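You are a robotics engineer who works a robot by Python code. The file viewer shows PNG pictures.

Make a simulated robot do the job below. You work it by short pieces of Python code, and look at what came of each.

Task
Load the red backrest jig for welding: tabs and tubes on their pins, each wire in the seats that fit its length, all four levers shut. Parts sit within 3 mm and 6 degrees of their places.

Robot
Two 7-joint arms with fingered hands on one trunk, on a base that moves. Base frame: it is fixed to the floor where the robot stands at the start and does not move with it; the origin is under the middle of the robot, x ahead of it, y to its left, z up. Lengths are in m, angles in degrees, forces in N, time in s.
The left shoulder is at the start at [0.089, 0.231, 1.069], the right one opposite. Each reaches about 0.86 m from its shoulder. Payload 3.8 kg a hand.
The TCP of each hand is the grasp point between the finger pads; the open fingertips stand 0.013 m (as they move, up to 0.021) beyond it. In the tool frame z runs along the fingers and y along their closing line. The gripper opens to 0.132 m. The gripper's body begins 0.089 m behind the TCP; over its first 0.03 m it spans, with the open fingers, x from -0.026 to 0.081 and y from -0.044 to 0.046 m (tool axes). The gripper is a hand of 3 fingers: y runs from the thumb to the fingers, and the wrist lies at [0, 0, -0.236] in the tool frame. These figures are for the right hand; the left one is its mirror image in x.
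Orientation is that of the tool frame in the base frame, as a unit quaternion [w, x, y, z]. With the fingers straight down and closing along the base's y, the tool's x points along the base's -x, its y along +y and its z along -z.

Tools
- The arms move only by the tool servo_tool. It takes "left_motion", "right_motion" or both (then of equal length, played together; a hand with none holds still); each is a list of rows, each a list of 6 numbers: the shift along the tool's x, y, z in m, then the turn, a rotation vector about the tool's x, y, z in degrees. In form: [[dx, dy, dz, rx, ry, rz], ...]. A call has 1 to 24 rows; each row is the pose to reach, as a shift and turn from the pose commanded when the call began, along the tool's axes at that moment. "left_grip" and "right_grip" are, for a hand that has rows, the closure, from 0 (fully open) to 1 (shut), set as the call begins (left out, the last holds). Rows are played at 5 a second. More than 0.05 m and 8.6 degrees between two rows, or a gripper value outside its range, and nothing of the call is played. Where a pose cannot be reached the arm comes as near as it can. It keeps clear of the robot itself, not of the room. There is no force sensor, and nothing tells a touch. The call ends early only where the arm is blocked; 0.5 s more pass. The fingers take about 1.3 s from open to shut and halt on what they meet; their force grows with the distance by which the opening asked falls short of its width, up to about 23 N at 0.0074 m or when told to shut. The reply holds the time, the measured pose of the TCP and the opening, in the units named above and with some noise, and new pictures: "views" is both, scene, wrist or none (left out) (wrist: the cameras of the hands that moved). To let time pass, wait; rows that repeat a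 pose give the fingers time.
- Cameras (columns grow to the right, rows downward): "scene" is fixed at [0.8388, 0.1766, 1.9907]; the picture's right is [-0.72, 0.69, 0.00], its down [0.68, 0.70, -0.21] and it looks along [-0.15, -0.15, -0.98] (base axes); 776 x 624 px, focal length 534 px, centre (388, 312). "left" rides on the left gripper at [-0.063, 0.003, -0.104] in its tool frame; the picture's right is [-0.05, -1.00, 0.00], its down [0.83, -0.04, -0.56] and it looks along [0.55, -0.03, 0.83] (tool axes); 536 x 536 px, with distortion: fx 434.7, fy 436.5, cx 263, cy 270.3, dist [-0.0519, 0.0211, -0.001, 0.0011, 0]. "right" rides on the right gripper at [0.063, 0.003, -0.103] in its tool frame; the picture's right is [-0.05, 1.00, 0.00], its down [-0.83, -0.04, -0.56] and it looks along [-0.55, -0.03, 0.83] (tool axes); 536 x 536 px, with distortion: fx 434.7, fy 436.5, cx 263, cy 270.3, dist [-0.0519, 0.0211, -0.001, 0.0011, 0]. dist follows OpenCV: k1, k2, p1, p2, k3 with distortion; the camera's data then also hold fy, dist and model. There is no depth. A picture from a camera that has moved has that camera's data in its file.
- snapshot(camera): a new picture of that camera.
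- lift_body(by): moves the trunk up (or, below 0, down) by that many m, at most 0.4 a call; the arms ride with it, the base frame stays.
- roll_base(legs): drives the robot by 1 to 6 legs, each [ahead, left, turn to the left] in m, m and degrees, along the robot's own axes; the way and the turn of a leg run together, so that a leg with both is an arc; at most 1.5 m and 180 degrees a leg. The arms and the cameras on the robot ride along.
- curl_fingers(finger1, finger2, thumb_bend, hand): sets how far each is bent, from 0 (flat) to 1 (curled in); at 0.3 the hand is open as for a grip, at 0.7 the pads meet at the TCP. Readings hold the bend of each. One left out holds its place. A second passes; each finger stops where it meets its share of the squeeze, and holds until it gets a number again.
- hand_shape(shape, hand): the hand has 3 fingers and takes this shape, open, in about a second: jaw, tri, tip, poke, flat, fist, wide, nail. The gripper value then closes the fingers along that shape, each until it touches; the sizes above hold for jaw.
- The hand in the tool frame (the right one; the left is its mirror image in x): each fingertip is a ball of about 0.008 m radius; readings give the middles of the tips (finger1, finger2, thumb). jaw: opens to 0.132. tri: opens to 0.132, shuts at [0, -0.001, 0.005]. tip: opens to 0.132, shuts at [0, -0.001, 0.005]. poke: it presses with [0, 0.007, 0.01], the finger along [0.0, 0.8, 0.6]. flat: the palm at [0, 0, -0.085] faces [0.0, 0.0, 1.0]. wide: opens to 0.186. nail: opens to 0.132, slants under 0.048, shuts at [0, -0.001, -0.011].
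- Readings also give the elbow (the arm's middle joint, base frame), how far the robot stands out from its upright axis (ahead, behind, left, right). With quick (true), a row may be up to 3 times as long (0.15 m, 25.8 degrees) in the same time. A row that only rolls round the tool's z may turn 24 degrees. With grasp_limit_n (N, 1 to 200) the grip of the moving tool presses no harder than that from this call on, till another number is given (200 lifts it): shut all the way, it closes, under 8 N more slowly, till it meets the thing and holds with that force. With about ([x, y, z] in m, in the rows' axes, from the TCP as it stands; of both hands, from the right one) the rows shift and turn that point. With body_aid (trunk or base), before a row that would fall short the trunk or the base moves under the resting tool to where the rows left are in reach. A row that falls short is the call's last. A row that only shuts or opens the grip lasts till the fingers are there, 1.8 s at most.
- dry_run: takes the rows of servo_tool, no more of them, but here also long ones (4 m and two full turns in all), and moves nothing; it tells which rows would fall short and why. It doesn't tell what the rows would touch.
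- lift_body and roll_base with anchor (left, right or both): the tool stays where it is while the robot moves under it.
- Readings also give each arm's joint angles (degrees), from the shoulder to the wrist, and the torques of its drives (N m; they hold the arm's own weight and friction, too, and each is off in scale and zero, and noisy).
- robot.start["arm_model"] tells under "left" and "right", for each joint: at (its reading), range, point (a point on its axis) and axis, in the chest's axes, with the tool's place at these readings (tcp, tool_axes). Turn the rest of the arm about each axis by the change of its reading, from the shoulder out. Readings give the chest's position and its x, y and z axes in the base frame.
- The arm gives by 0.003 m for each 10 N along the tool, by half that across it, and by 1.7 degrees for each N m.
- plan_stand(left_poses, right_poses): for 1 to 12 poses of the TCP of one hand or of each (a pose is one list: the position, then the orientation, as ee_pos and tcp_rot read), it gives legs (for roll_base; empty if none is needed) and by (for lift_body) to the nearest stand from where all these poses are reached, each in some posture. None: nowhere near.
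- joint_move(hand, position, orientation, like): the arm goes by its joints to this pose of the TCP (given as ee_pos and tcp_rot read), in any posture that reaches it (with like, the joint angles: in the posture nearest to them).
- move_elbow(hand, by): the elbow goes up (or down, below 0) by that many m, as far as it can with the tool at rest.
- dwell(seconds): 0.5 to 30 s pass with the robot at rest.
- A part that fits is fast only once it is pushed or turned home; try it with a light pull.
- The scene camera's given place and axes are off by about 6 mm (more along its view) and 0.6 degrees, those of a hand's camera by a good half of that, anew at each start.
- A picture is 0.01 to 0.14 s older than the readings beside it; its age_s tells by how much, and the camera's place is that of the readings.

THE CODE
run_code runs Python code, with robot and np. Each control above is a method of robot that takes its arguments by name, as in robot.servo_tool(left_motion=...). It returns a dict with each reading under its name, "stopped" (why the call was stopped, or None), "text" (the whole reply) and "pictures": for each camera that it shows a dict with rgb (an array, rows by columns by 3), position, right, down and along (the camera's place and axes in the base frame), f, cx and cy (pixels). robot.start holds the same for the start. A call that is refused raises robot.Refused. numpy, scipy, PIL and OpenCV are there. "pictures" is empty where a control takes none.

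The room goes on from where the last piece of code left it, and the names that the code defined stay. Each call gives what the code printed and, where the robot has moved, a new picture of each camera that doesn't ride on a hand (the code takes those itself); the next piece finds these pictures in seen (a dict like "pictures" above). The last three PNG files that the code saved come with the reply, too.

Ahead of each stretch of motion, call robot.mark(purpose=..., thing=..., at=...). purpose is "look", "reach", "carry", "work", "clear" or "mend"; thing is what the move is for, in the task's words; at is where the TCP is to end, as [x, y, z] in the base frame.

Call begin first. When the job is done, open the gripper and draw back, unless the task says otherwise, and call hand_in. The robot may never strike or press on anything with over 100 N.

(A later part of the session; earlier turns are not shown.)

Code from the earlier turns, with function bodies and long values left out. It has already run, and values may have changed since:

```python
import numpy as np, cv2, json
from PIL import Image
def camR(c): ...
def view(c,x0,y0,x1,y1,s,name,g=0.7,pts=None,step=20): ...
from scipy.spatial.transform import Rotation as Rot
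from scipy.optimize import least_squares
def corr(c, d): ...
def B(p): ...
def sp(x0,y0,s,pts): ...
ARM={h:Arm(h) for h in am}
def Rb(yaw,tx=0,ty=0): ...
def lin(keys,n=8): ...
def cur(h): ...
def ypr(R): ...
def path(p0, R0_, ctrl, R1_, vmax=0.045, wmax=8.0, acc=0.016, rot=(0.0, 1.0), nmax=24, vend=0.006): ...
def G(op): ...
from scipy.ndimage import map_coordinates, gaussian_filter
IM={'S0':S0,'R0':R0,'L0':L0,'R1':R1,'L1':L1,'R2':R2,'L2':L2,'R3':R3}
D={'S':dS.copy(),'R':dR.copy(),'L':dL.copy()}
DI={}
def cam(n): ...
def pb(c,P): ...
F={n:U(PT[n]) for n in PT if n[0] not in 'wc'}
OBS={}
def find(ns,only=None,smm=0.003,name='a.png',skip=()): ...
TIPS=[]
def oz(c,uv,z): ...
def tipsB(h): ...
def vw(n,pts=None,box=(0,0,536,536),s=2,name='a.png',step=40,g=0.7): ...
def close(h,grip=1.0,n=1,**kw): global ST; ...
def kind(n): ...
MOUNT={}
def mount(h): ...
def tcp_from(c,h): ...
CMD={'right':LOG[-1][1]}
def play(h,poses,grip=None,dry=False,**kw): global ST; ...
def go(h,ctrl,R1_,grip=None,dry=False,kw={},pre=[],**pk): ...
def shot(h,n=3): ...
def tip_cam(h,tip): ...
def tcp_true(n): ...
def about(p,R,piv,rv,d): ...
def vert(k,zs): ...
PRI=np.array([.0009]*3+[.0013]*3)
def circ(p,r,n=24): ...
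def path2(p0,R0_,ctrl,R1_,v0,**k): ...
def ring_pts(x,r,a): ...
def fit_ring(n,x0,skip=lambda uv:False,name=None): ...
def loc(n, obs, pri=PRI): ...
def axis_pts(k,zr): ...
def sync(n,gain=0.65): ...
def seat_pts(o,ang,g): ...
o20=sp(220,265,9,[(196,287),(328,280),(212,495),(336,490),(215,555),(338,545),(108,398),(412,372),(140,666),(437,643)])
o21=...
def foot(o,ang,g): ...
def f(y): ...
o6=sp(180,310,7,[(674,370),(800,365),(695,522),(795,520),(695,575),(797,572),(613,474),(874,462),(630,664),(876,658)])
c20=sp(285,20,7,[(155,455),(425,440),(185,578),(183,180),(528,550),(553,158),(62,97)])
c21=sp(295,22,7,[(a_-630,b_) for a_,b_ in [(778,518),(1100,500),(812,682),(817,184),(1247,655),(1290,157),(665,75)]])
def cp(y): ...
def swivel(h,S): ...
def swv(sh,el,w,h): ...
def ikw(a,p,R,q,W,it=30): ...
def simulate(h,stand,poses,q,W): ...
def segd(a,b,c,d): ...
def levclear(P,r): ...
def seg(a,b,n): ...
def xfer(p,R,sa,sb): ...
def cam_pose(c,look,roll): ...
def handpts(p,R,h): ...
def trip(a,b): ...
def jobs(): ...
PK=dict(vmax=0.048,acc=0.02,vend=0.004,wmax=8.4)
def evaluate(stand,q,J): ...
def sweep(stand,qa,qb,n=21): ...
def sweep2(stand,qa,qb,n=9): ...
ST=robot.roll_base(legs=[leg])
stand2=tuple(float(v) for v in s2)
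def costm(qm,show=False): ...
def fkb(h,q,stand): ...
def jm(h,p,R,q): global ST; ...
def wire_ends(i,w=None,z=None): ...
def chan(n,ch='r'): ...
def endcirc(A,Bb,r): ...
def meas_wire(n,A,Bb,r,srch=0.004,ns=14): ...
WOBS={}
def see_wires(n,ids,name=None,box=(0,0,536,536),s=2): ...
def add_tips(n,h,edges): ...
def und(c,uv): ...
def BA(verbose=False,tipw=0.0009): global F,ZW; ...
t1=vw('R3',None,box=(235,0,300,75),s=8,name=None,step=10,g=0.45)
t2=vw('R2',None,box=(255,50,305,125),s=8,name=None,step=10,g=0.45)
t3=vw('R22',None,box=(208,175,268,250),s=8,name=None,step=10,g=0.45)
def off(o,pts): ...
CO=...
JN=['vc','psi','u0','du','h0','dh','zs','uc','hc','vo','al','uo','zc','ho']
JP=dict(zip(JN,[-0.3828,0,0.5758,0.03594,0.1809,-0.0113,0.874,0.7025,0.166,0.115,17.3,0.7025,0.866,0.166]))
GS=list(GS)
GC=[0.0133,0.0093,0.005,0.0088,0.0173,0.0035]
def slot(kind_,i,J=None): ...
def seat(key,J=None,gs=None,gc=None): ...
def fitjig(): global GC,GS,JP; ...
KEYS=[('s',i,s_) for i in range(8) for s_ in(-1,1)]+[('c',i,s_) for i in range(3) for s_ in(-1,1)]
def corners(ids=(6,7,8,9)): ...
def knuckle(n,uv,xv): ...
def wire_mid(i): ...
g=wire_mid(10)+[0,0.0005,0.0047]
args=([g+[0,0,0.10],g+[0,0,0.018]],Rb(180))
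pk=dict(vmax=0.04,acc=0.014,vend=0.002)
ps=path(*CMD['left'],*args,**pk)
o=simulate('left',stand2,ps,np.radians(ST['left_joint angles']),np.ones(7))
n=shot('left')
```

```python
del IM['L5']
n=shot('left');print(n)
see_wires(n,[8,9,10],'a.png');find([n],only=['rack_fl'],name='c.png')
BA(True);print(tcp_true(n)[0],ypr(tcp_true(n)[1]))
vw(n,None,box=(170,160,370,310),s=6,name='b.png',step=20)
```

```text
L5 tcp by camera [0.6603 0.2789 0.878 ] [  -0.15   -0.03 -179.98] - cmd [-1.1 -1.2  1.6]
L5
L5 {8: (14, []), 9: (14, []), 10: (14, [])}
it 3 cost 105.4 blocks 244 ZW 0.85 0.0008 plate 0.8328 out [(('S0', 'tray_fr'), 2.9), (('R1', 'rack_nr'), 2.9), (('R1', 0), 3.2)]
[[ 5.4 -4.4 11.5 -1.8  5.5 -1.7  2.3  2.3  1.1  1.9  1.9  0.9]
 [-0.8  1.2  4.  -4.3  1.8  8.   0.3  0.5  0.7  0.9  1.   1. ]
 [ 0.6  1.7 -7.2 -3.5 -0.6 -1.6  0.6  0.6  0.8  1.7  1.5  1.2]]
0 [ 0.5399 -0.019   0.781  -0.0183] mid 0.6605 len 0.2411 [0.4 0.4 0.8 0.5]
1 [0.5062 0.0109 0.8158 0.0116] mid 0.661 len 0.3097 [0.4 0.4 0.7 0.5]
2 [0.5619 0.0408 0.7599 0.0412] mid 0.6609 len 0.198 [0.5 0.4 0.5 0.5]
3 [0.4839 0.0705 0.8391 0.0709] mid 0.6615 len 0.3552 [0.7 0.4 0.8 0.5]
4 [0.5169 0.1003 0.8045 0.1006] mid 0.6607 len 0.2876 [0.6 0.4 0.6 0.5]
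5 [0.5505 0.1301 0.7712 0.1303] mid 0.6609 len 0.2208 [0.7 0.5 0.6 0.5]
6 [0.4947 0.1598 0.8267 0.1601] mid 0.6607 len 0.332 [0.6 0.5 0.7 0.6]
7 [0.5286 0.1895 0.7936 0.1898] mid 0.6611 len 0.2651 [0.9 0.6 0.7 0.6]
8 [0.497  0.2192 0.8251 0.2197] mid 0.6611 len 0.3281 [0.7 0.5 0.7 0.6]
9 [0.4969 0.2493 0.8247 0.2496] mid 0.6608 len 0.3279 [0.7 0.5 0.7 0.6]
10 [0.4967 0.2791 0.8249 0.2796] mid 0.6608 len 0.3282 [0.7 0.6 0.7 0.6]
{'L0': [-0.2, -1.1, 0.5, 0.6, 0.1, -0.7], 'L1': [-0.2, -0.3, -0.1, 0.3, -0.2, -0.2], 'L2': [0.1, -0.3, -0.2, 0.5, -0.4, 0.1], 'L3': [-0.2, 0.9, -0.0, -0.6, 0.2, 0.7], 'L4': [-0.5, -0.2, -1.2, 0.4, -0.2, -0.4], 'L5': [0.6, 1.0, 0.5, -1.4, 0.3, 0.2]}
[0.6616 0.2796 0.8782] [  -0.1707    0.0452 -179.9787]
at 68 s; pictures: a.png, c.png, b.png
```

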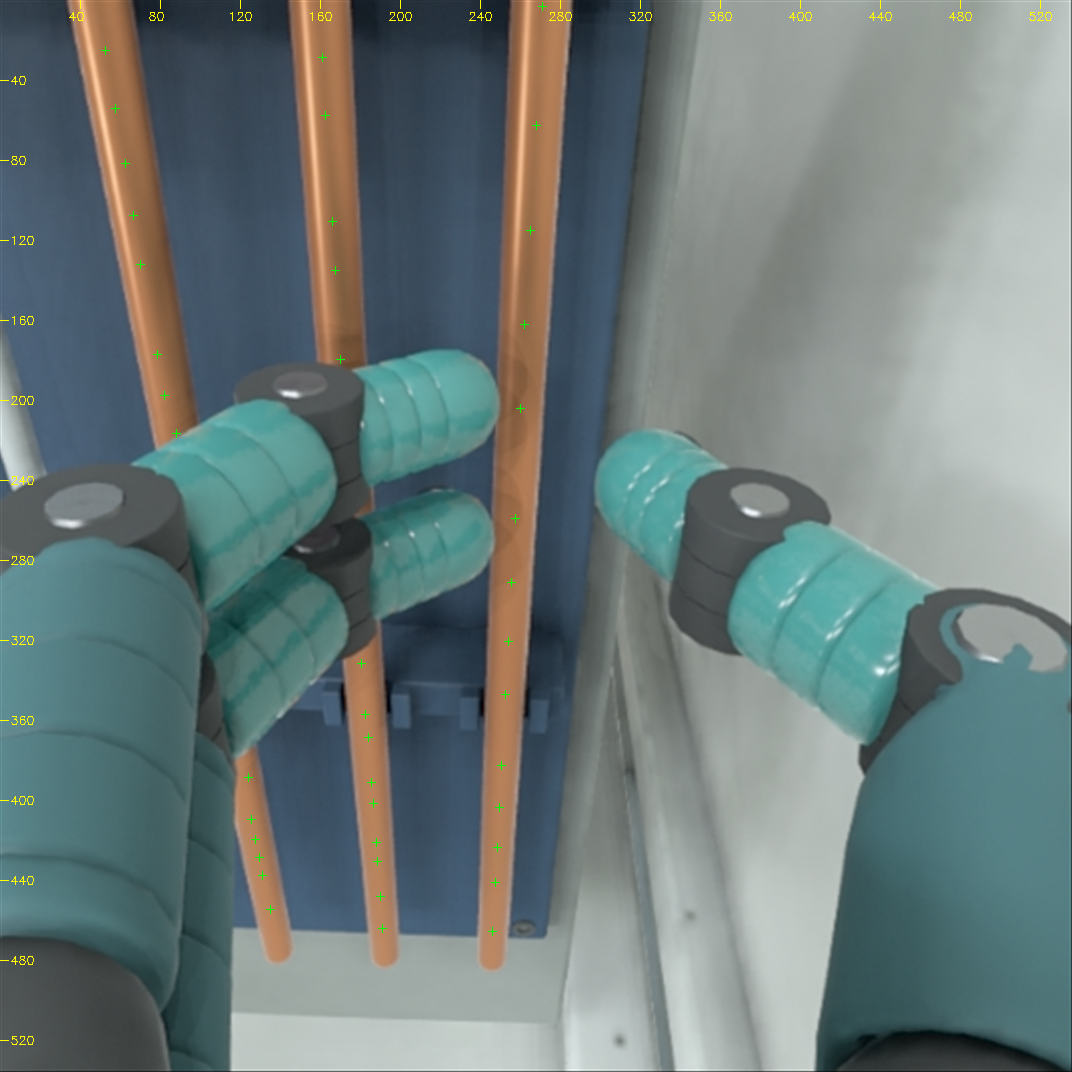

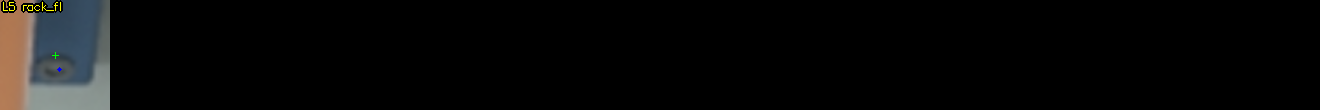

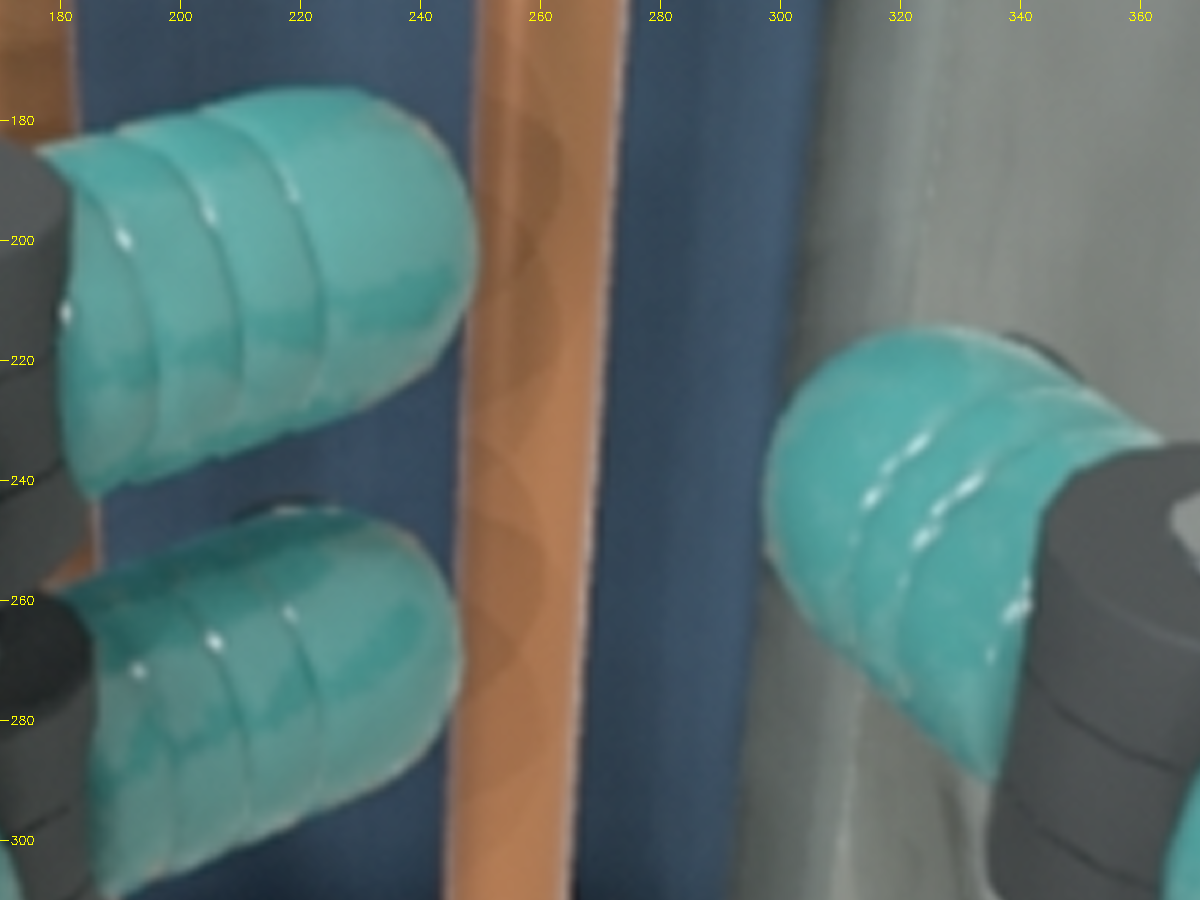

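```python
OBS['L5','rack_fl']=np.array([262,464.3])
for i,uv in {10:(245.3,485.3),9:(192.7,483.7),8:(139.3,481.8)}.items(): WOBS['L5',i]=(WOBS['L5',i][0],[(1,np.array(uv))])
w_=0.0135;nom=[[-0.012,0.008+w_/2,0.005],[0.012,0.008+w_/2,0.005],[0,-0.009-w_/2,0.004]]
ed={0:[(479,250),(470,190),(445,140),(410,108),(370,90),(468,305),(440,355),(400,388)],1:[(463,650),(455,600),(432,555),(395,523),(455,700),(430,745),(395,775)],2:[(764,490),(772,435),(797,385),(840,348),(900,327),(770,545),(795,600)]}
for i,e in ed.items(): TIPS.append(('L5',tip_cam('left',nom[i]),np.array(sp(170,160,6,e))))
BA(True);p,R=tcp_true('L5');print(p,ypr(R))
A,Bb=wire_ends(10);print('wire in tool',R.T@(A-p),R.T@(Bb-p))
```

```text
it 3 cost 114.2 blocks 247 ZW 0.8495 0.0008 plate 0.8328 out [(('S0', 'tray_fr'), 2.9), (('R1', 'rack_nr'), 2.6), (('R0', 0), 2.6), (('R1', 0), 3.2)]
[[ 5.1 -4.1 12.  -1.5  5.5 -0.9  2.3  2.3  1.1  1.9  1.9  0.9]
 [-0.7  1.2  4.1 -4.3  1.2  8.3  0.3  0.4  0.6  0.9  1.   1. ]
 [-1.1  1.6 -6.7 -2.8  1.6  0.5  0.4  0.5  0.8  1.6  1.4  1.2]]
0 [ 0.5402 -0.0191  0.7815 -0.0185] mid 0.6608 len 0.2413 [0.4 0.4 0.8 0.5]
1 [0.5064 0.0108 0.8161 0.0115] mid 0.6613 len 0.3096 [0.4 0.4 0.7 0.5]
2 [0.5621 0.0407 0.7601 0.041 ] mid 0.6611 len 0.1979 [0.5 0.4 0.5 0.5]
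3 [0.4843 0.0704 0.8393 0.0706] mid 0.6618 len 0.355 [0.7 0.4 0.8 0.5]
4 [0.5172 0.1002 0.8047 0.1002] mid 0.661 len 0.2875 [0.5 0.4 0.6 0.5]
5 [0.5509 0.1298 0.7715 0.1299] mid 0.6612 len 0.2206 [0.7 0.5 0.6 0.5]
6 [0.495  0.1595 0.8269 0.1595] mid 0.6609 len 0.3319 [0.6 0.5 0.7 0.6]
7 [0.5289 0.1891 0.7939 0.1894] mid 0.6614 len 0.265 [0.9 0.6 0.7 0.6]
8 [0.4974 0.2189 0.8254 0.2193] mid 0.6614 len 0.328 [0.7 0.5 0.6 0.6]
9 [0.4973 0.2489 0.8252 0.249 ] mid 0.6612 len 0.3279 [0.7 0.5 0.7 0.6]
10 [0.4972 0.2787 0.8252 0.2789] mid 0.6612 len 0.3281 [0.7 0.6 0.7 0.6]
{'L0': [0.3, -1.1, 0.2, 0.7, 0.4, -0.4], 'L1': [0.0, -0.2, -0.2, 0.3, 0.1, -0.1], 'L2': [0.5, -0.5, 0.1, 0.4, -0.0, 0.1], 'L3': [0.3, 1.0, -0.3, -0.9, 0.2, 0.3], 'L4': [0.1, 0.2, -0.8, 0.1, -0.2, -0.6], 'L5': [1.4, 0.3, 0.3, -0.7, 0.2, 0.4]}
[0.6608 0.2804 0.8779] [  -0.1678    0.0034 -179.9922]
wire in tool [-0.1636  0.0018  0.0244] [0.1644 0.0016 0.0244]
at 68 s; pictures: none, as the robot has not moved
```

```python
sync('L5')
g=wire_mid(10)+[0,0.0002,0.0047]
go('left',[g+[0,0,0.012],g],Rb(180),vmax=0.008,acc=0.004,vend=0.002)
close('left',G(0.0025))
n=shot('left');see_wires(n,[8,9,10],'a.png')
```

```text
sync [-0.7  0.3  1.6] [ 0.17 -0.    0.01]
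left t 69.1 tcp [0.6612 0.2781 0.8583] rpy [  -0.11    0.01 -179.98] open 0.0137 elbow [0.422 0.238 1.27 ] q [93.8, 117.3, -124.8, 92.6, 110.6, -52.4, -92.7] stopped None trunk 0.013
  miss mm [-0.1 -0.9  0.1] 4 rows
left t 70.4 tcp [0.662  0.2779 0.8568] rpy [ -0.23   0.02 179.9 ] open 0.0064 elbow [0.422 0.238 1.27 ] q [93.7, 117.3, -124.8, 92.8, 110.4, -52.2, -92.5] stopped None trunk 0.013
 tips [[-0.0122, 0.0095, 0.0047], [0.0113, 0.0095, 0.005], [0.0, -0.0088, 0.0025]]
L6 tcp by camera [0.663  0.2781 0.8561] [  -0.23    0.01 -179.99] - cmd [ 1.7 -0.9 -2.1]
L6 {8: (4, []), 9: (14, []), 10: (14, [])}
at 70 s; pictures: scene, a.png
```

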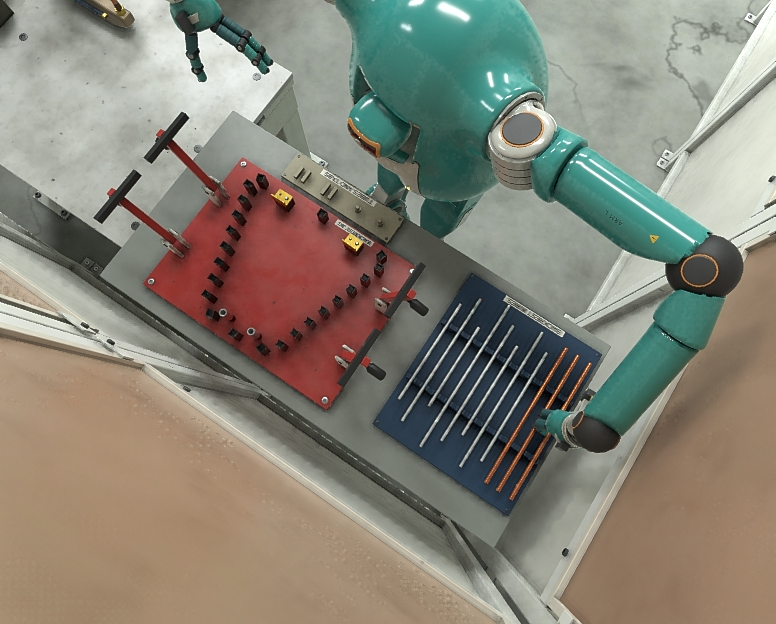

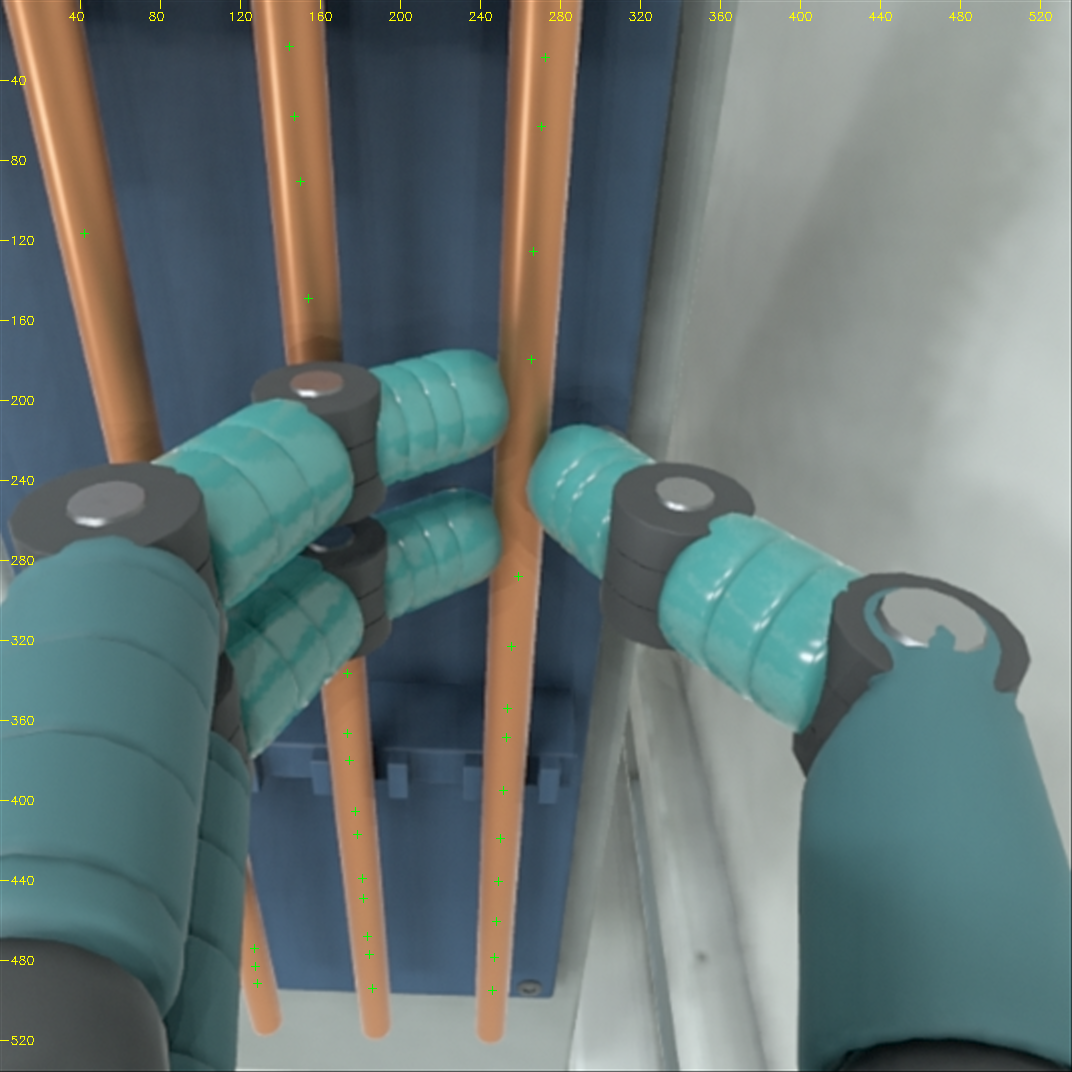

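```python
for k in [('L6',8),('L6',9),('L6',10)]: WOBS.pop(k,None)
ZT=1.112
def plan_trip(target,R1_,fw=True,pre=[],wire=None,show=True,**k):
    p0,R0_=pre[-1] if pre else CMD['left'];pk=dict(PK);pk.update(k)
    ps=list(pre)+path(p0,R0_,trip(p0,target),R1_,rot=(0.28,0.8) if fw else (0.2,0.75),**pk)
    o=simulate('left',stand2,ps,np.radians(ST['left_joint angles']),np.ones(7));Q=np.array([x[0] for x in o]);lim=np.degrees(ARM['left'].lim)
    cl=min(levclear(np.r_[seg(x[4],x[1],5),seg(x[1],x[3],7)],0.056) for x in o);hc=min(levclear(*handpts(p,R,'left')) for p,R in lin(ps,3));wc=1
    if wire: W=np.concatenate([seg(p+R@[-wire[0]-wire[1]/2,0,0.005],p+R@[-wire[0]+wire[1]/2,0,0.005],25) for p,R in lin(ps,3)]);wc=levclear(W,0.004)
    mg=np.minimum(Q-lim[:,0],lim[:,1]-Q).min();wall=0.36-0.058-max(x[1][1] for x in o);err=max(x[2] for x in o)
    st_=max(np.linalg.norm(a_[0]-b_[0]) for a_,b_ in zip(ps[1:],ps[:-1]))
    print(len(ps),'rows err',round(err,4),'arm',round(cl,3),'hand',round(hc,3),'wire',round(wc,3),'wall',round(wall,3),'marg',round(mg),'step',round(st_,4),'end q',Q[-1].round(0))
    assert len(ps)<=24 and err<0.002 and cl>0.025 and hc>0.012 and wc>0.022 and wall>0.03,'plan not clear'
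    return ps
c_,ang,h_=slot('c',0);hov=c_+[0,0,0.004+0.0047+0.0185];print(hov,ang)
ps=plan_trip(hov,Rb(180+ang),wire=(0,0.33))
print(np.array([p for p,R in ps]).round(3));print(play('left',ps,dry=True))
```

```text
[ 0.7015 -0.2675  0.8937] -17.378328814655585
22 rows err 0.0001 arm 0.051 hand 0.036 wire 0.041 wall 0.06 marg 17 step 0.0464 end q [ 98.  56. -92. 111.  92. -71. -18.]
[[ 0.661  0.279  0.872]
 [ 0.662  0.273  0.903]
 [ 0.665  0.256  0.946]
 [ 0.67   0.23   0.984]
 [ 0.676  0.198  1.017]
 [ 0.682  0.162  1.045]
 [ 0.688  0.123  1.07 ]
 [ 0.692  0.082  1.09 ]
 [ 0.696  0.038  1.105]
 [ 0.698 -0.007  1.116]
 [ 0.7   -0.052  1.123]
 [ 0.701 -0.099  1.127]
 [ 0.701 -0.145  1.128]
 [ 0.701 -0.191  1.126]
 [ 0.701 -0.237  1.12 ]
 [ 0.701 -0.269  1.092]
 [ 0.701 -0.268  1.046]
 [ 0.701 -0.268  1.   ]
 [ 0.701 -0.268  0.957]
 [ 0.701 -0.267  0.924]
 [ 0.701 -0.267  0.904]
 [ 0.701 -0.267  0.894]]
every row is in reach
left fingertips at the last pose, as now bent (base frame): [[0.73, -0.118, 0.889], [0.754, -0.12, 0.889], [0.744, -0.1, 0.891]]
at 70 s; pictures: scene
```

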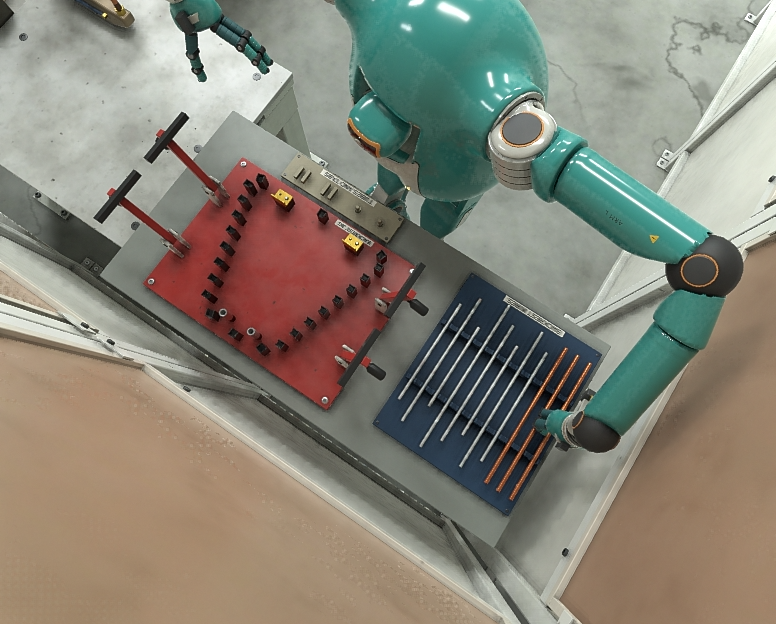

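```python
p,R=CMD['left']
robot.mark(purpose='carry',thing='copper wire',at=[float(x) for x in B(hov-[0,0,0.0185])])
ps=plan_trip(hov+[0,0,0.003],Rb(180+ang),wire=(0,0.33),pre=[(p+[0,0,0.004],R)])+[(hov,Rb(180+ang))]
play('left',ps);print(ST['left_fingertips'])
nl=shot('left');CMD['right']=cur('right');nr=shot('right');nsn=shot('scene')
vw(nl,corners());vw(nr,None,name='b.png')
```

```text
23 rows err 0.0001 arm 0.053 hand 0.036 wire 0.041 wall 0.06 marg 17 step 0.0461 end q [ 98.  57. -92. 111.  92. -71. -18.]
left t 75.6 tcp [ 0.7019 -0.2684  0.8936] rpy [ -0.12   0.11 162.46] open 0.0048 elbow [0.667 0.014 1.225] q [98.7, 56.2, -93.3, 110.3, 92.2, -70.2, -18.5] stopped None trunk 0.013
  miss mm [ 0.4 -0.9 -0.1] 24 rows
[[-0.0121, 0.0088, 0.0034], [0.0114, 0.009, 0.0034], [-0.0003, -0.0098, 0.0033]]
L7 tcp by camera [ 0.7015 -0.2685  0.8921] [  0.07   0.16 162.49] - cmd [ 0.1 -1.  -1.6]
R24 tcp by camera [ 0.4557 -0.62    1.0842] [ 23.44 -15.26  20.72] - cmd [0.3 1.1 1.3]
at 76 s; pictures: scene, a.png, b.png
```

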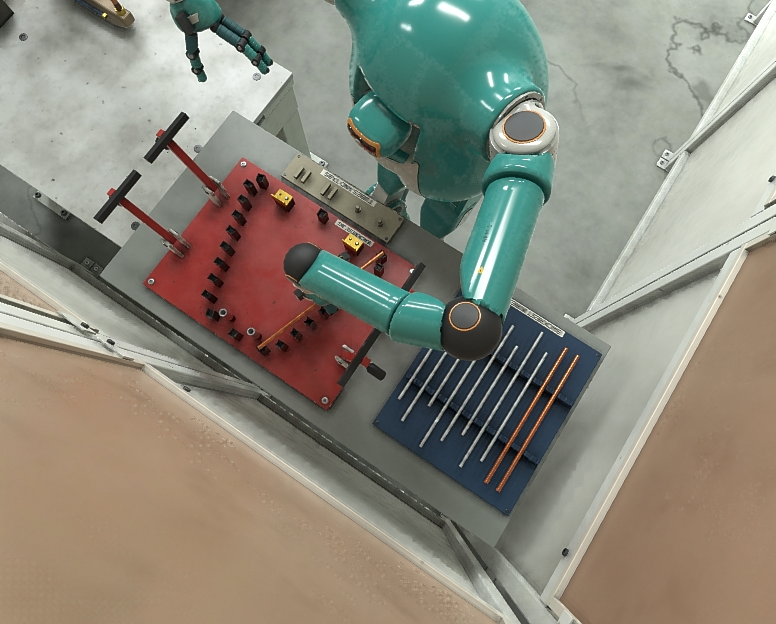

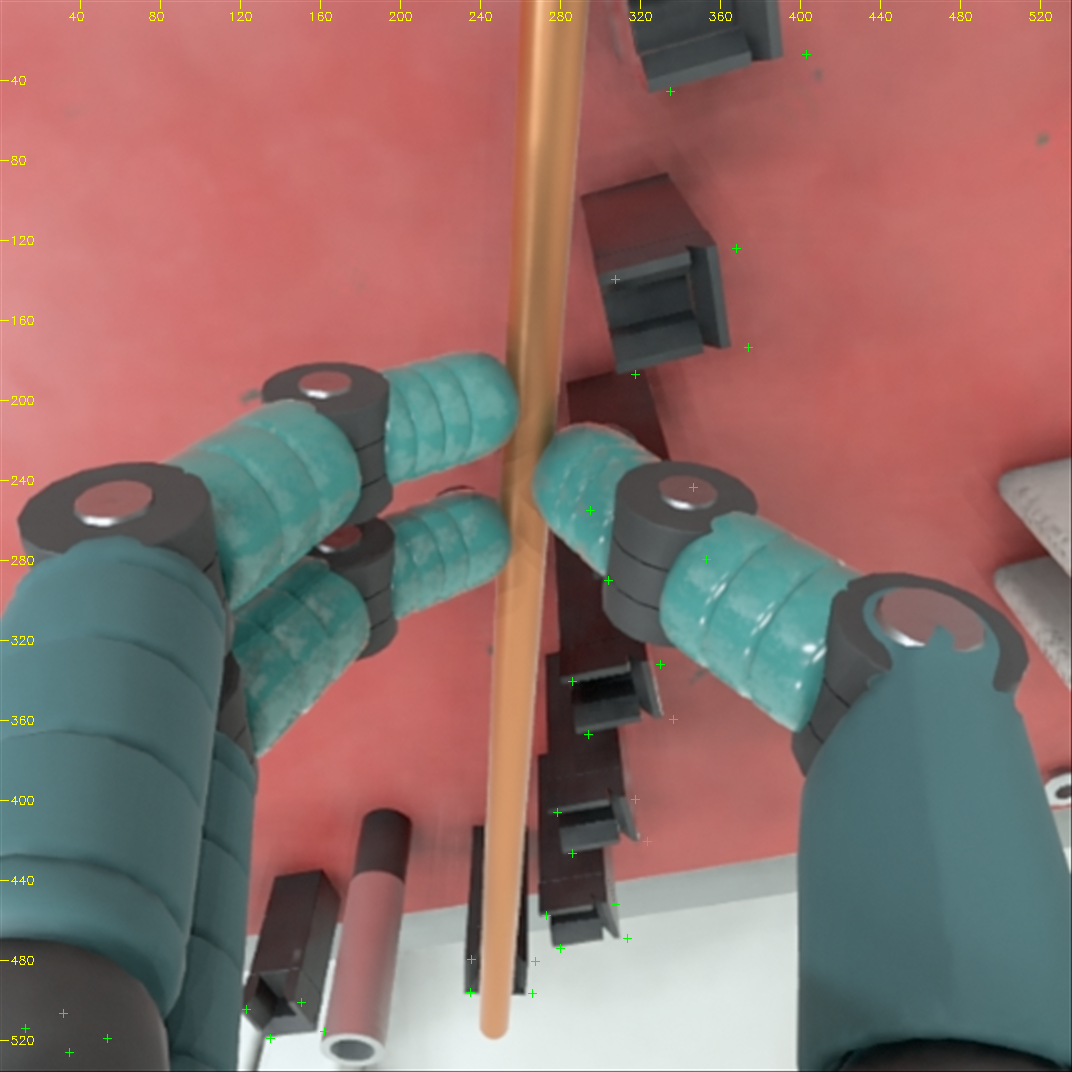

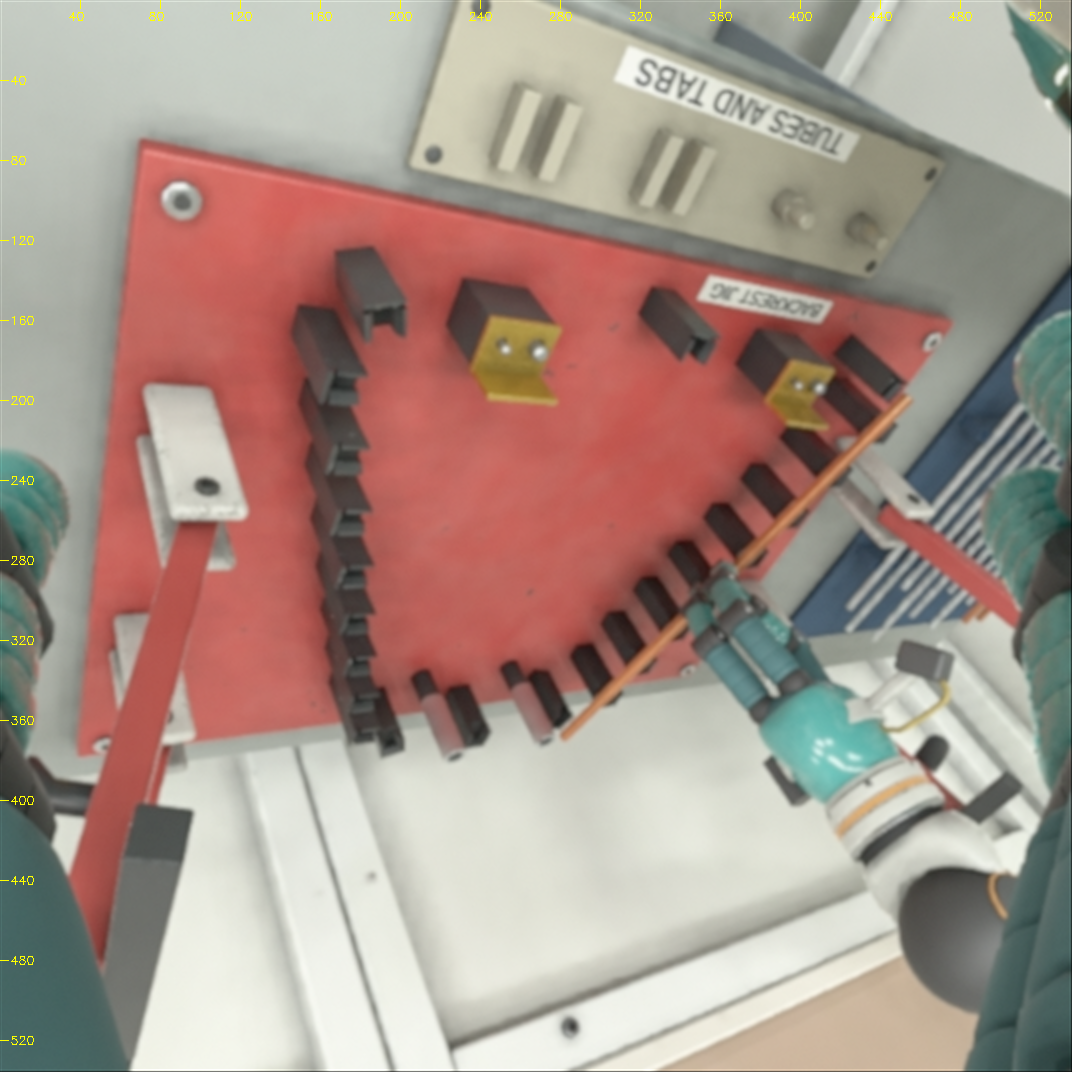

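```python
from scipy.spatial import ConvexHull
from matplotlib.path import Path as MPath
```

```text
Traceback (most recent call last):
  File "code79", line 3, in <module>
    from matplotlib.path import Path as MPath
ModuleNotFoundError: No module named 'matplotlib'
at 76 s; pictures: none, as the robot has not moved
```

```python
def handmask(n):
    c=IM[n]
    if 'hm' not in c:
        a=c['avg'];m=((a[...,1]>a[...,0]*1.12+6)).astype(np.uint8);m=cv2.morphologyEx(m,cv2.MORPH_OPEN,np.ones((3,3),np.uint8))
        c['hm']=cv2.dilate(m,np.ones((7,7),np.uint8))>0
    return c['hm']
PLACED={}
def occl(n,extra=()):
    c=cam(n);m=handmask(n).astype(np.uint8).copy()
    for A,Bb,r in list(PLACED.values())+list(extra):
        P=seg(A,Bb,60);Q=(B(P)-c['position'])@camR(c).T;ok=(Q[:,2]>0.03)&(np.abs(Q[:,:2]/Q[:,2:]).max(1)<0.8)
        if ok.sum()<2: continue
        uv=pb(c,P[ok]);z=Q[ok,2]
        for j in range(len(uv)-1): cv2.line(m,tuple(uv[j].round().astype(int).tolist()),tuple(uv[j+1].round().astype(int).tolist()),1,int(2*(r+0.0012)*c['f']/z[j]+5))
    if n[0]=='L':
        for P in [[(0,225),(130,178),(196,178),(200,330),(135,385),(120,536),(0,536)],[(298,228),(380,228),(536,290),(536,536),(392,536),(392,372),(298,326)]]: cv2.fillPoly(m,[np.array(P)],1)
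    return m>0
def locate(n,extra=(),ws=(0.004,0.002,0.0012,0.001),name=None,pri=PRI*1.5):
    base=corr(IM[n],D[n[0]]);y=DI.get(n,np.zeros(6)).copy();g=gaussian_filter(IM[n]['avg'][...,0],0.7);rg=IM[n]['avg'][...,0]/(IM[n]['avg'][...,1]+1);H,W=g.shape
    for w in ws:
        DI[n]=y;c=corr(base,y);m=occl(n,extra);hulls={}
        for k in KEYS:
            P=seat(k)[6:];Q=(B(P)-c['position'])@camR(c).T
            if Q[:,2].min()<0.04 or np.abs(Q[:,:2]/Q[:,2:]).max()>0.95: continue
            uv=pb(c,P);hulls[k]=(P,uv,ConvexHull(uv).vertices,Q[:,2].mean())
        E=[]
        for k,(P,uv,hv,z) in hulls.items():
            cen=uv.mean(0);wp=max(2.0,w*c['f']/z)
            for a_,b_ in zip(hv,np.roll(hv,-1)):
                if {a_,b_}=={0,1}: continue
                L=np.linalg.norm(uv[a_]-uv[b_])
                if L<7: continue
                t=(uv[b_]-uv[a_])/L;nn=np.array([t[1],-t[0]]);nn*=np.sign((uv[a_]-cen)@nn)
                for f_ in np.linspace(0.25,0.75,int(np.clip(L/8,2,4))):
                    X=P[a_]+(P[b_]-P[a_])*f_;p=pb(c,X)[0];o=p+nn*(wp+1)
                    if not(wp+2<p[0]<W-wp-3 and wp+2<p[1]<H-wp-3): continue
                    if m[int(p[1]),int(p[0])] or m[int(o[1]),int(o[0])]: continue
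                    if any(k2!=k and cv2.pointPolygonTest(h2[1][h2[2]].astype(np.float32),(float(p[0]),float(p[1])),True)>-2.5 for k2,h2 in hulls.items()): continue
                    s_=np.arange(-wp-1,wp+1.01,0.1);pr=np.mean([map_coordinates(g,[p[1]+s_*nn[1]+j*t[1],p[0]+s_*nn[0]+j*t[0]],order=1,mode='nearest') for j in(-1.5,0,1.5)],0);d=np.gradient(gaussian_filter(pr,4),0.1);j=np.argmax(d)
                    if 8<j<len(d)-9 and d[j]>12 and pr[max(0,j-22)]<0.68*pr[min(len(pr)-1,j+22)]: E.append((X,p+s_[j]*nn,nn))
        X=np.array([e[0] for e in E]);Qs=np.array([e[1] for e in E]);N=np.array([e[2] for e in E])
        f=lambda y: np.r_[(((pb(corr(base,y[:6]),X)-Qs)*N).sum(1)-y[6])/0.8,y[:6]/pri,y[6]/0.5]
        s_=least_squares(f,np.r_[y,0],x_scale=[0.001]*6+[1],loss='soft_l1',f_scale=1.0);y=s_.x[:6]
    DI[n]=y;sd=np.sqrt(np.diag(np.linalg.inv(s_.jac.T@s_.jac)))
    print('locate',n,len(E),'edges rms',(np.median(np.abs(s_.fun[:-7]))*0.8*1.5).round(2),'d',(y*1000).round(1),'sd',(sd[:6]*1000).round(1),'bias',s_.x[6].round(2))
    if name: view(cam(n),0,0,536,536,2,name,pts=Qs,step=40)
    return Qs
p,R=IM['L7']['tc'];held=(p+R@[-0.164,0,0.005],p+R@[0.164,0,0.005],0.004)
locate('L7',[held],name='a.png');locate('R24',[held],name='b.png');locate('R23');print(DI['R23'])
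print(tcp_true('L7')[0],ypr(tcp_true('L7')[1]));vw('L7',corners(range(6,14)),name='c.png')
```

```text
locate L7 57 edges rms 0.51 d [ 2.5 -0.  -0.1 -0.9 -1.2  2.3] sd [0.3 0.3 0.3 1.6 1.7 1.4] bias 0.05
locate R24 168 edges rms 0.19 d [-1.3 -0.1  0.4  1.   1.6  0.9] sd [0.6 0.6 0.4 1.1 1.2 1.1] bias 0.22
locate R23 212 edges rms 0.22 d [-1.4 -0.1  0.5  0.8  1.5  0.9] sd [0.6 0.6 0.4 1.1 1.1 0.9] bias 0.25
[-0.0014 -0.0001  0.0005  0.0008  0.0015  0.0009]
[ 0.7021 -0.2662  0.8922] [  0.0481   0.2138 162.3463]
at 76 s; pictures: a.png, b.png, c.png
```

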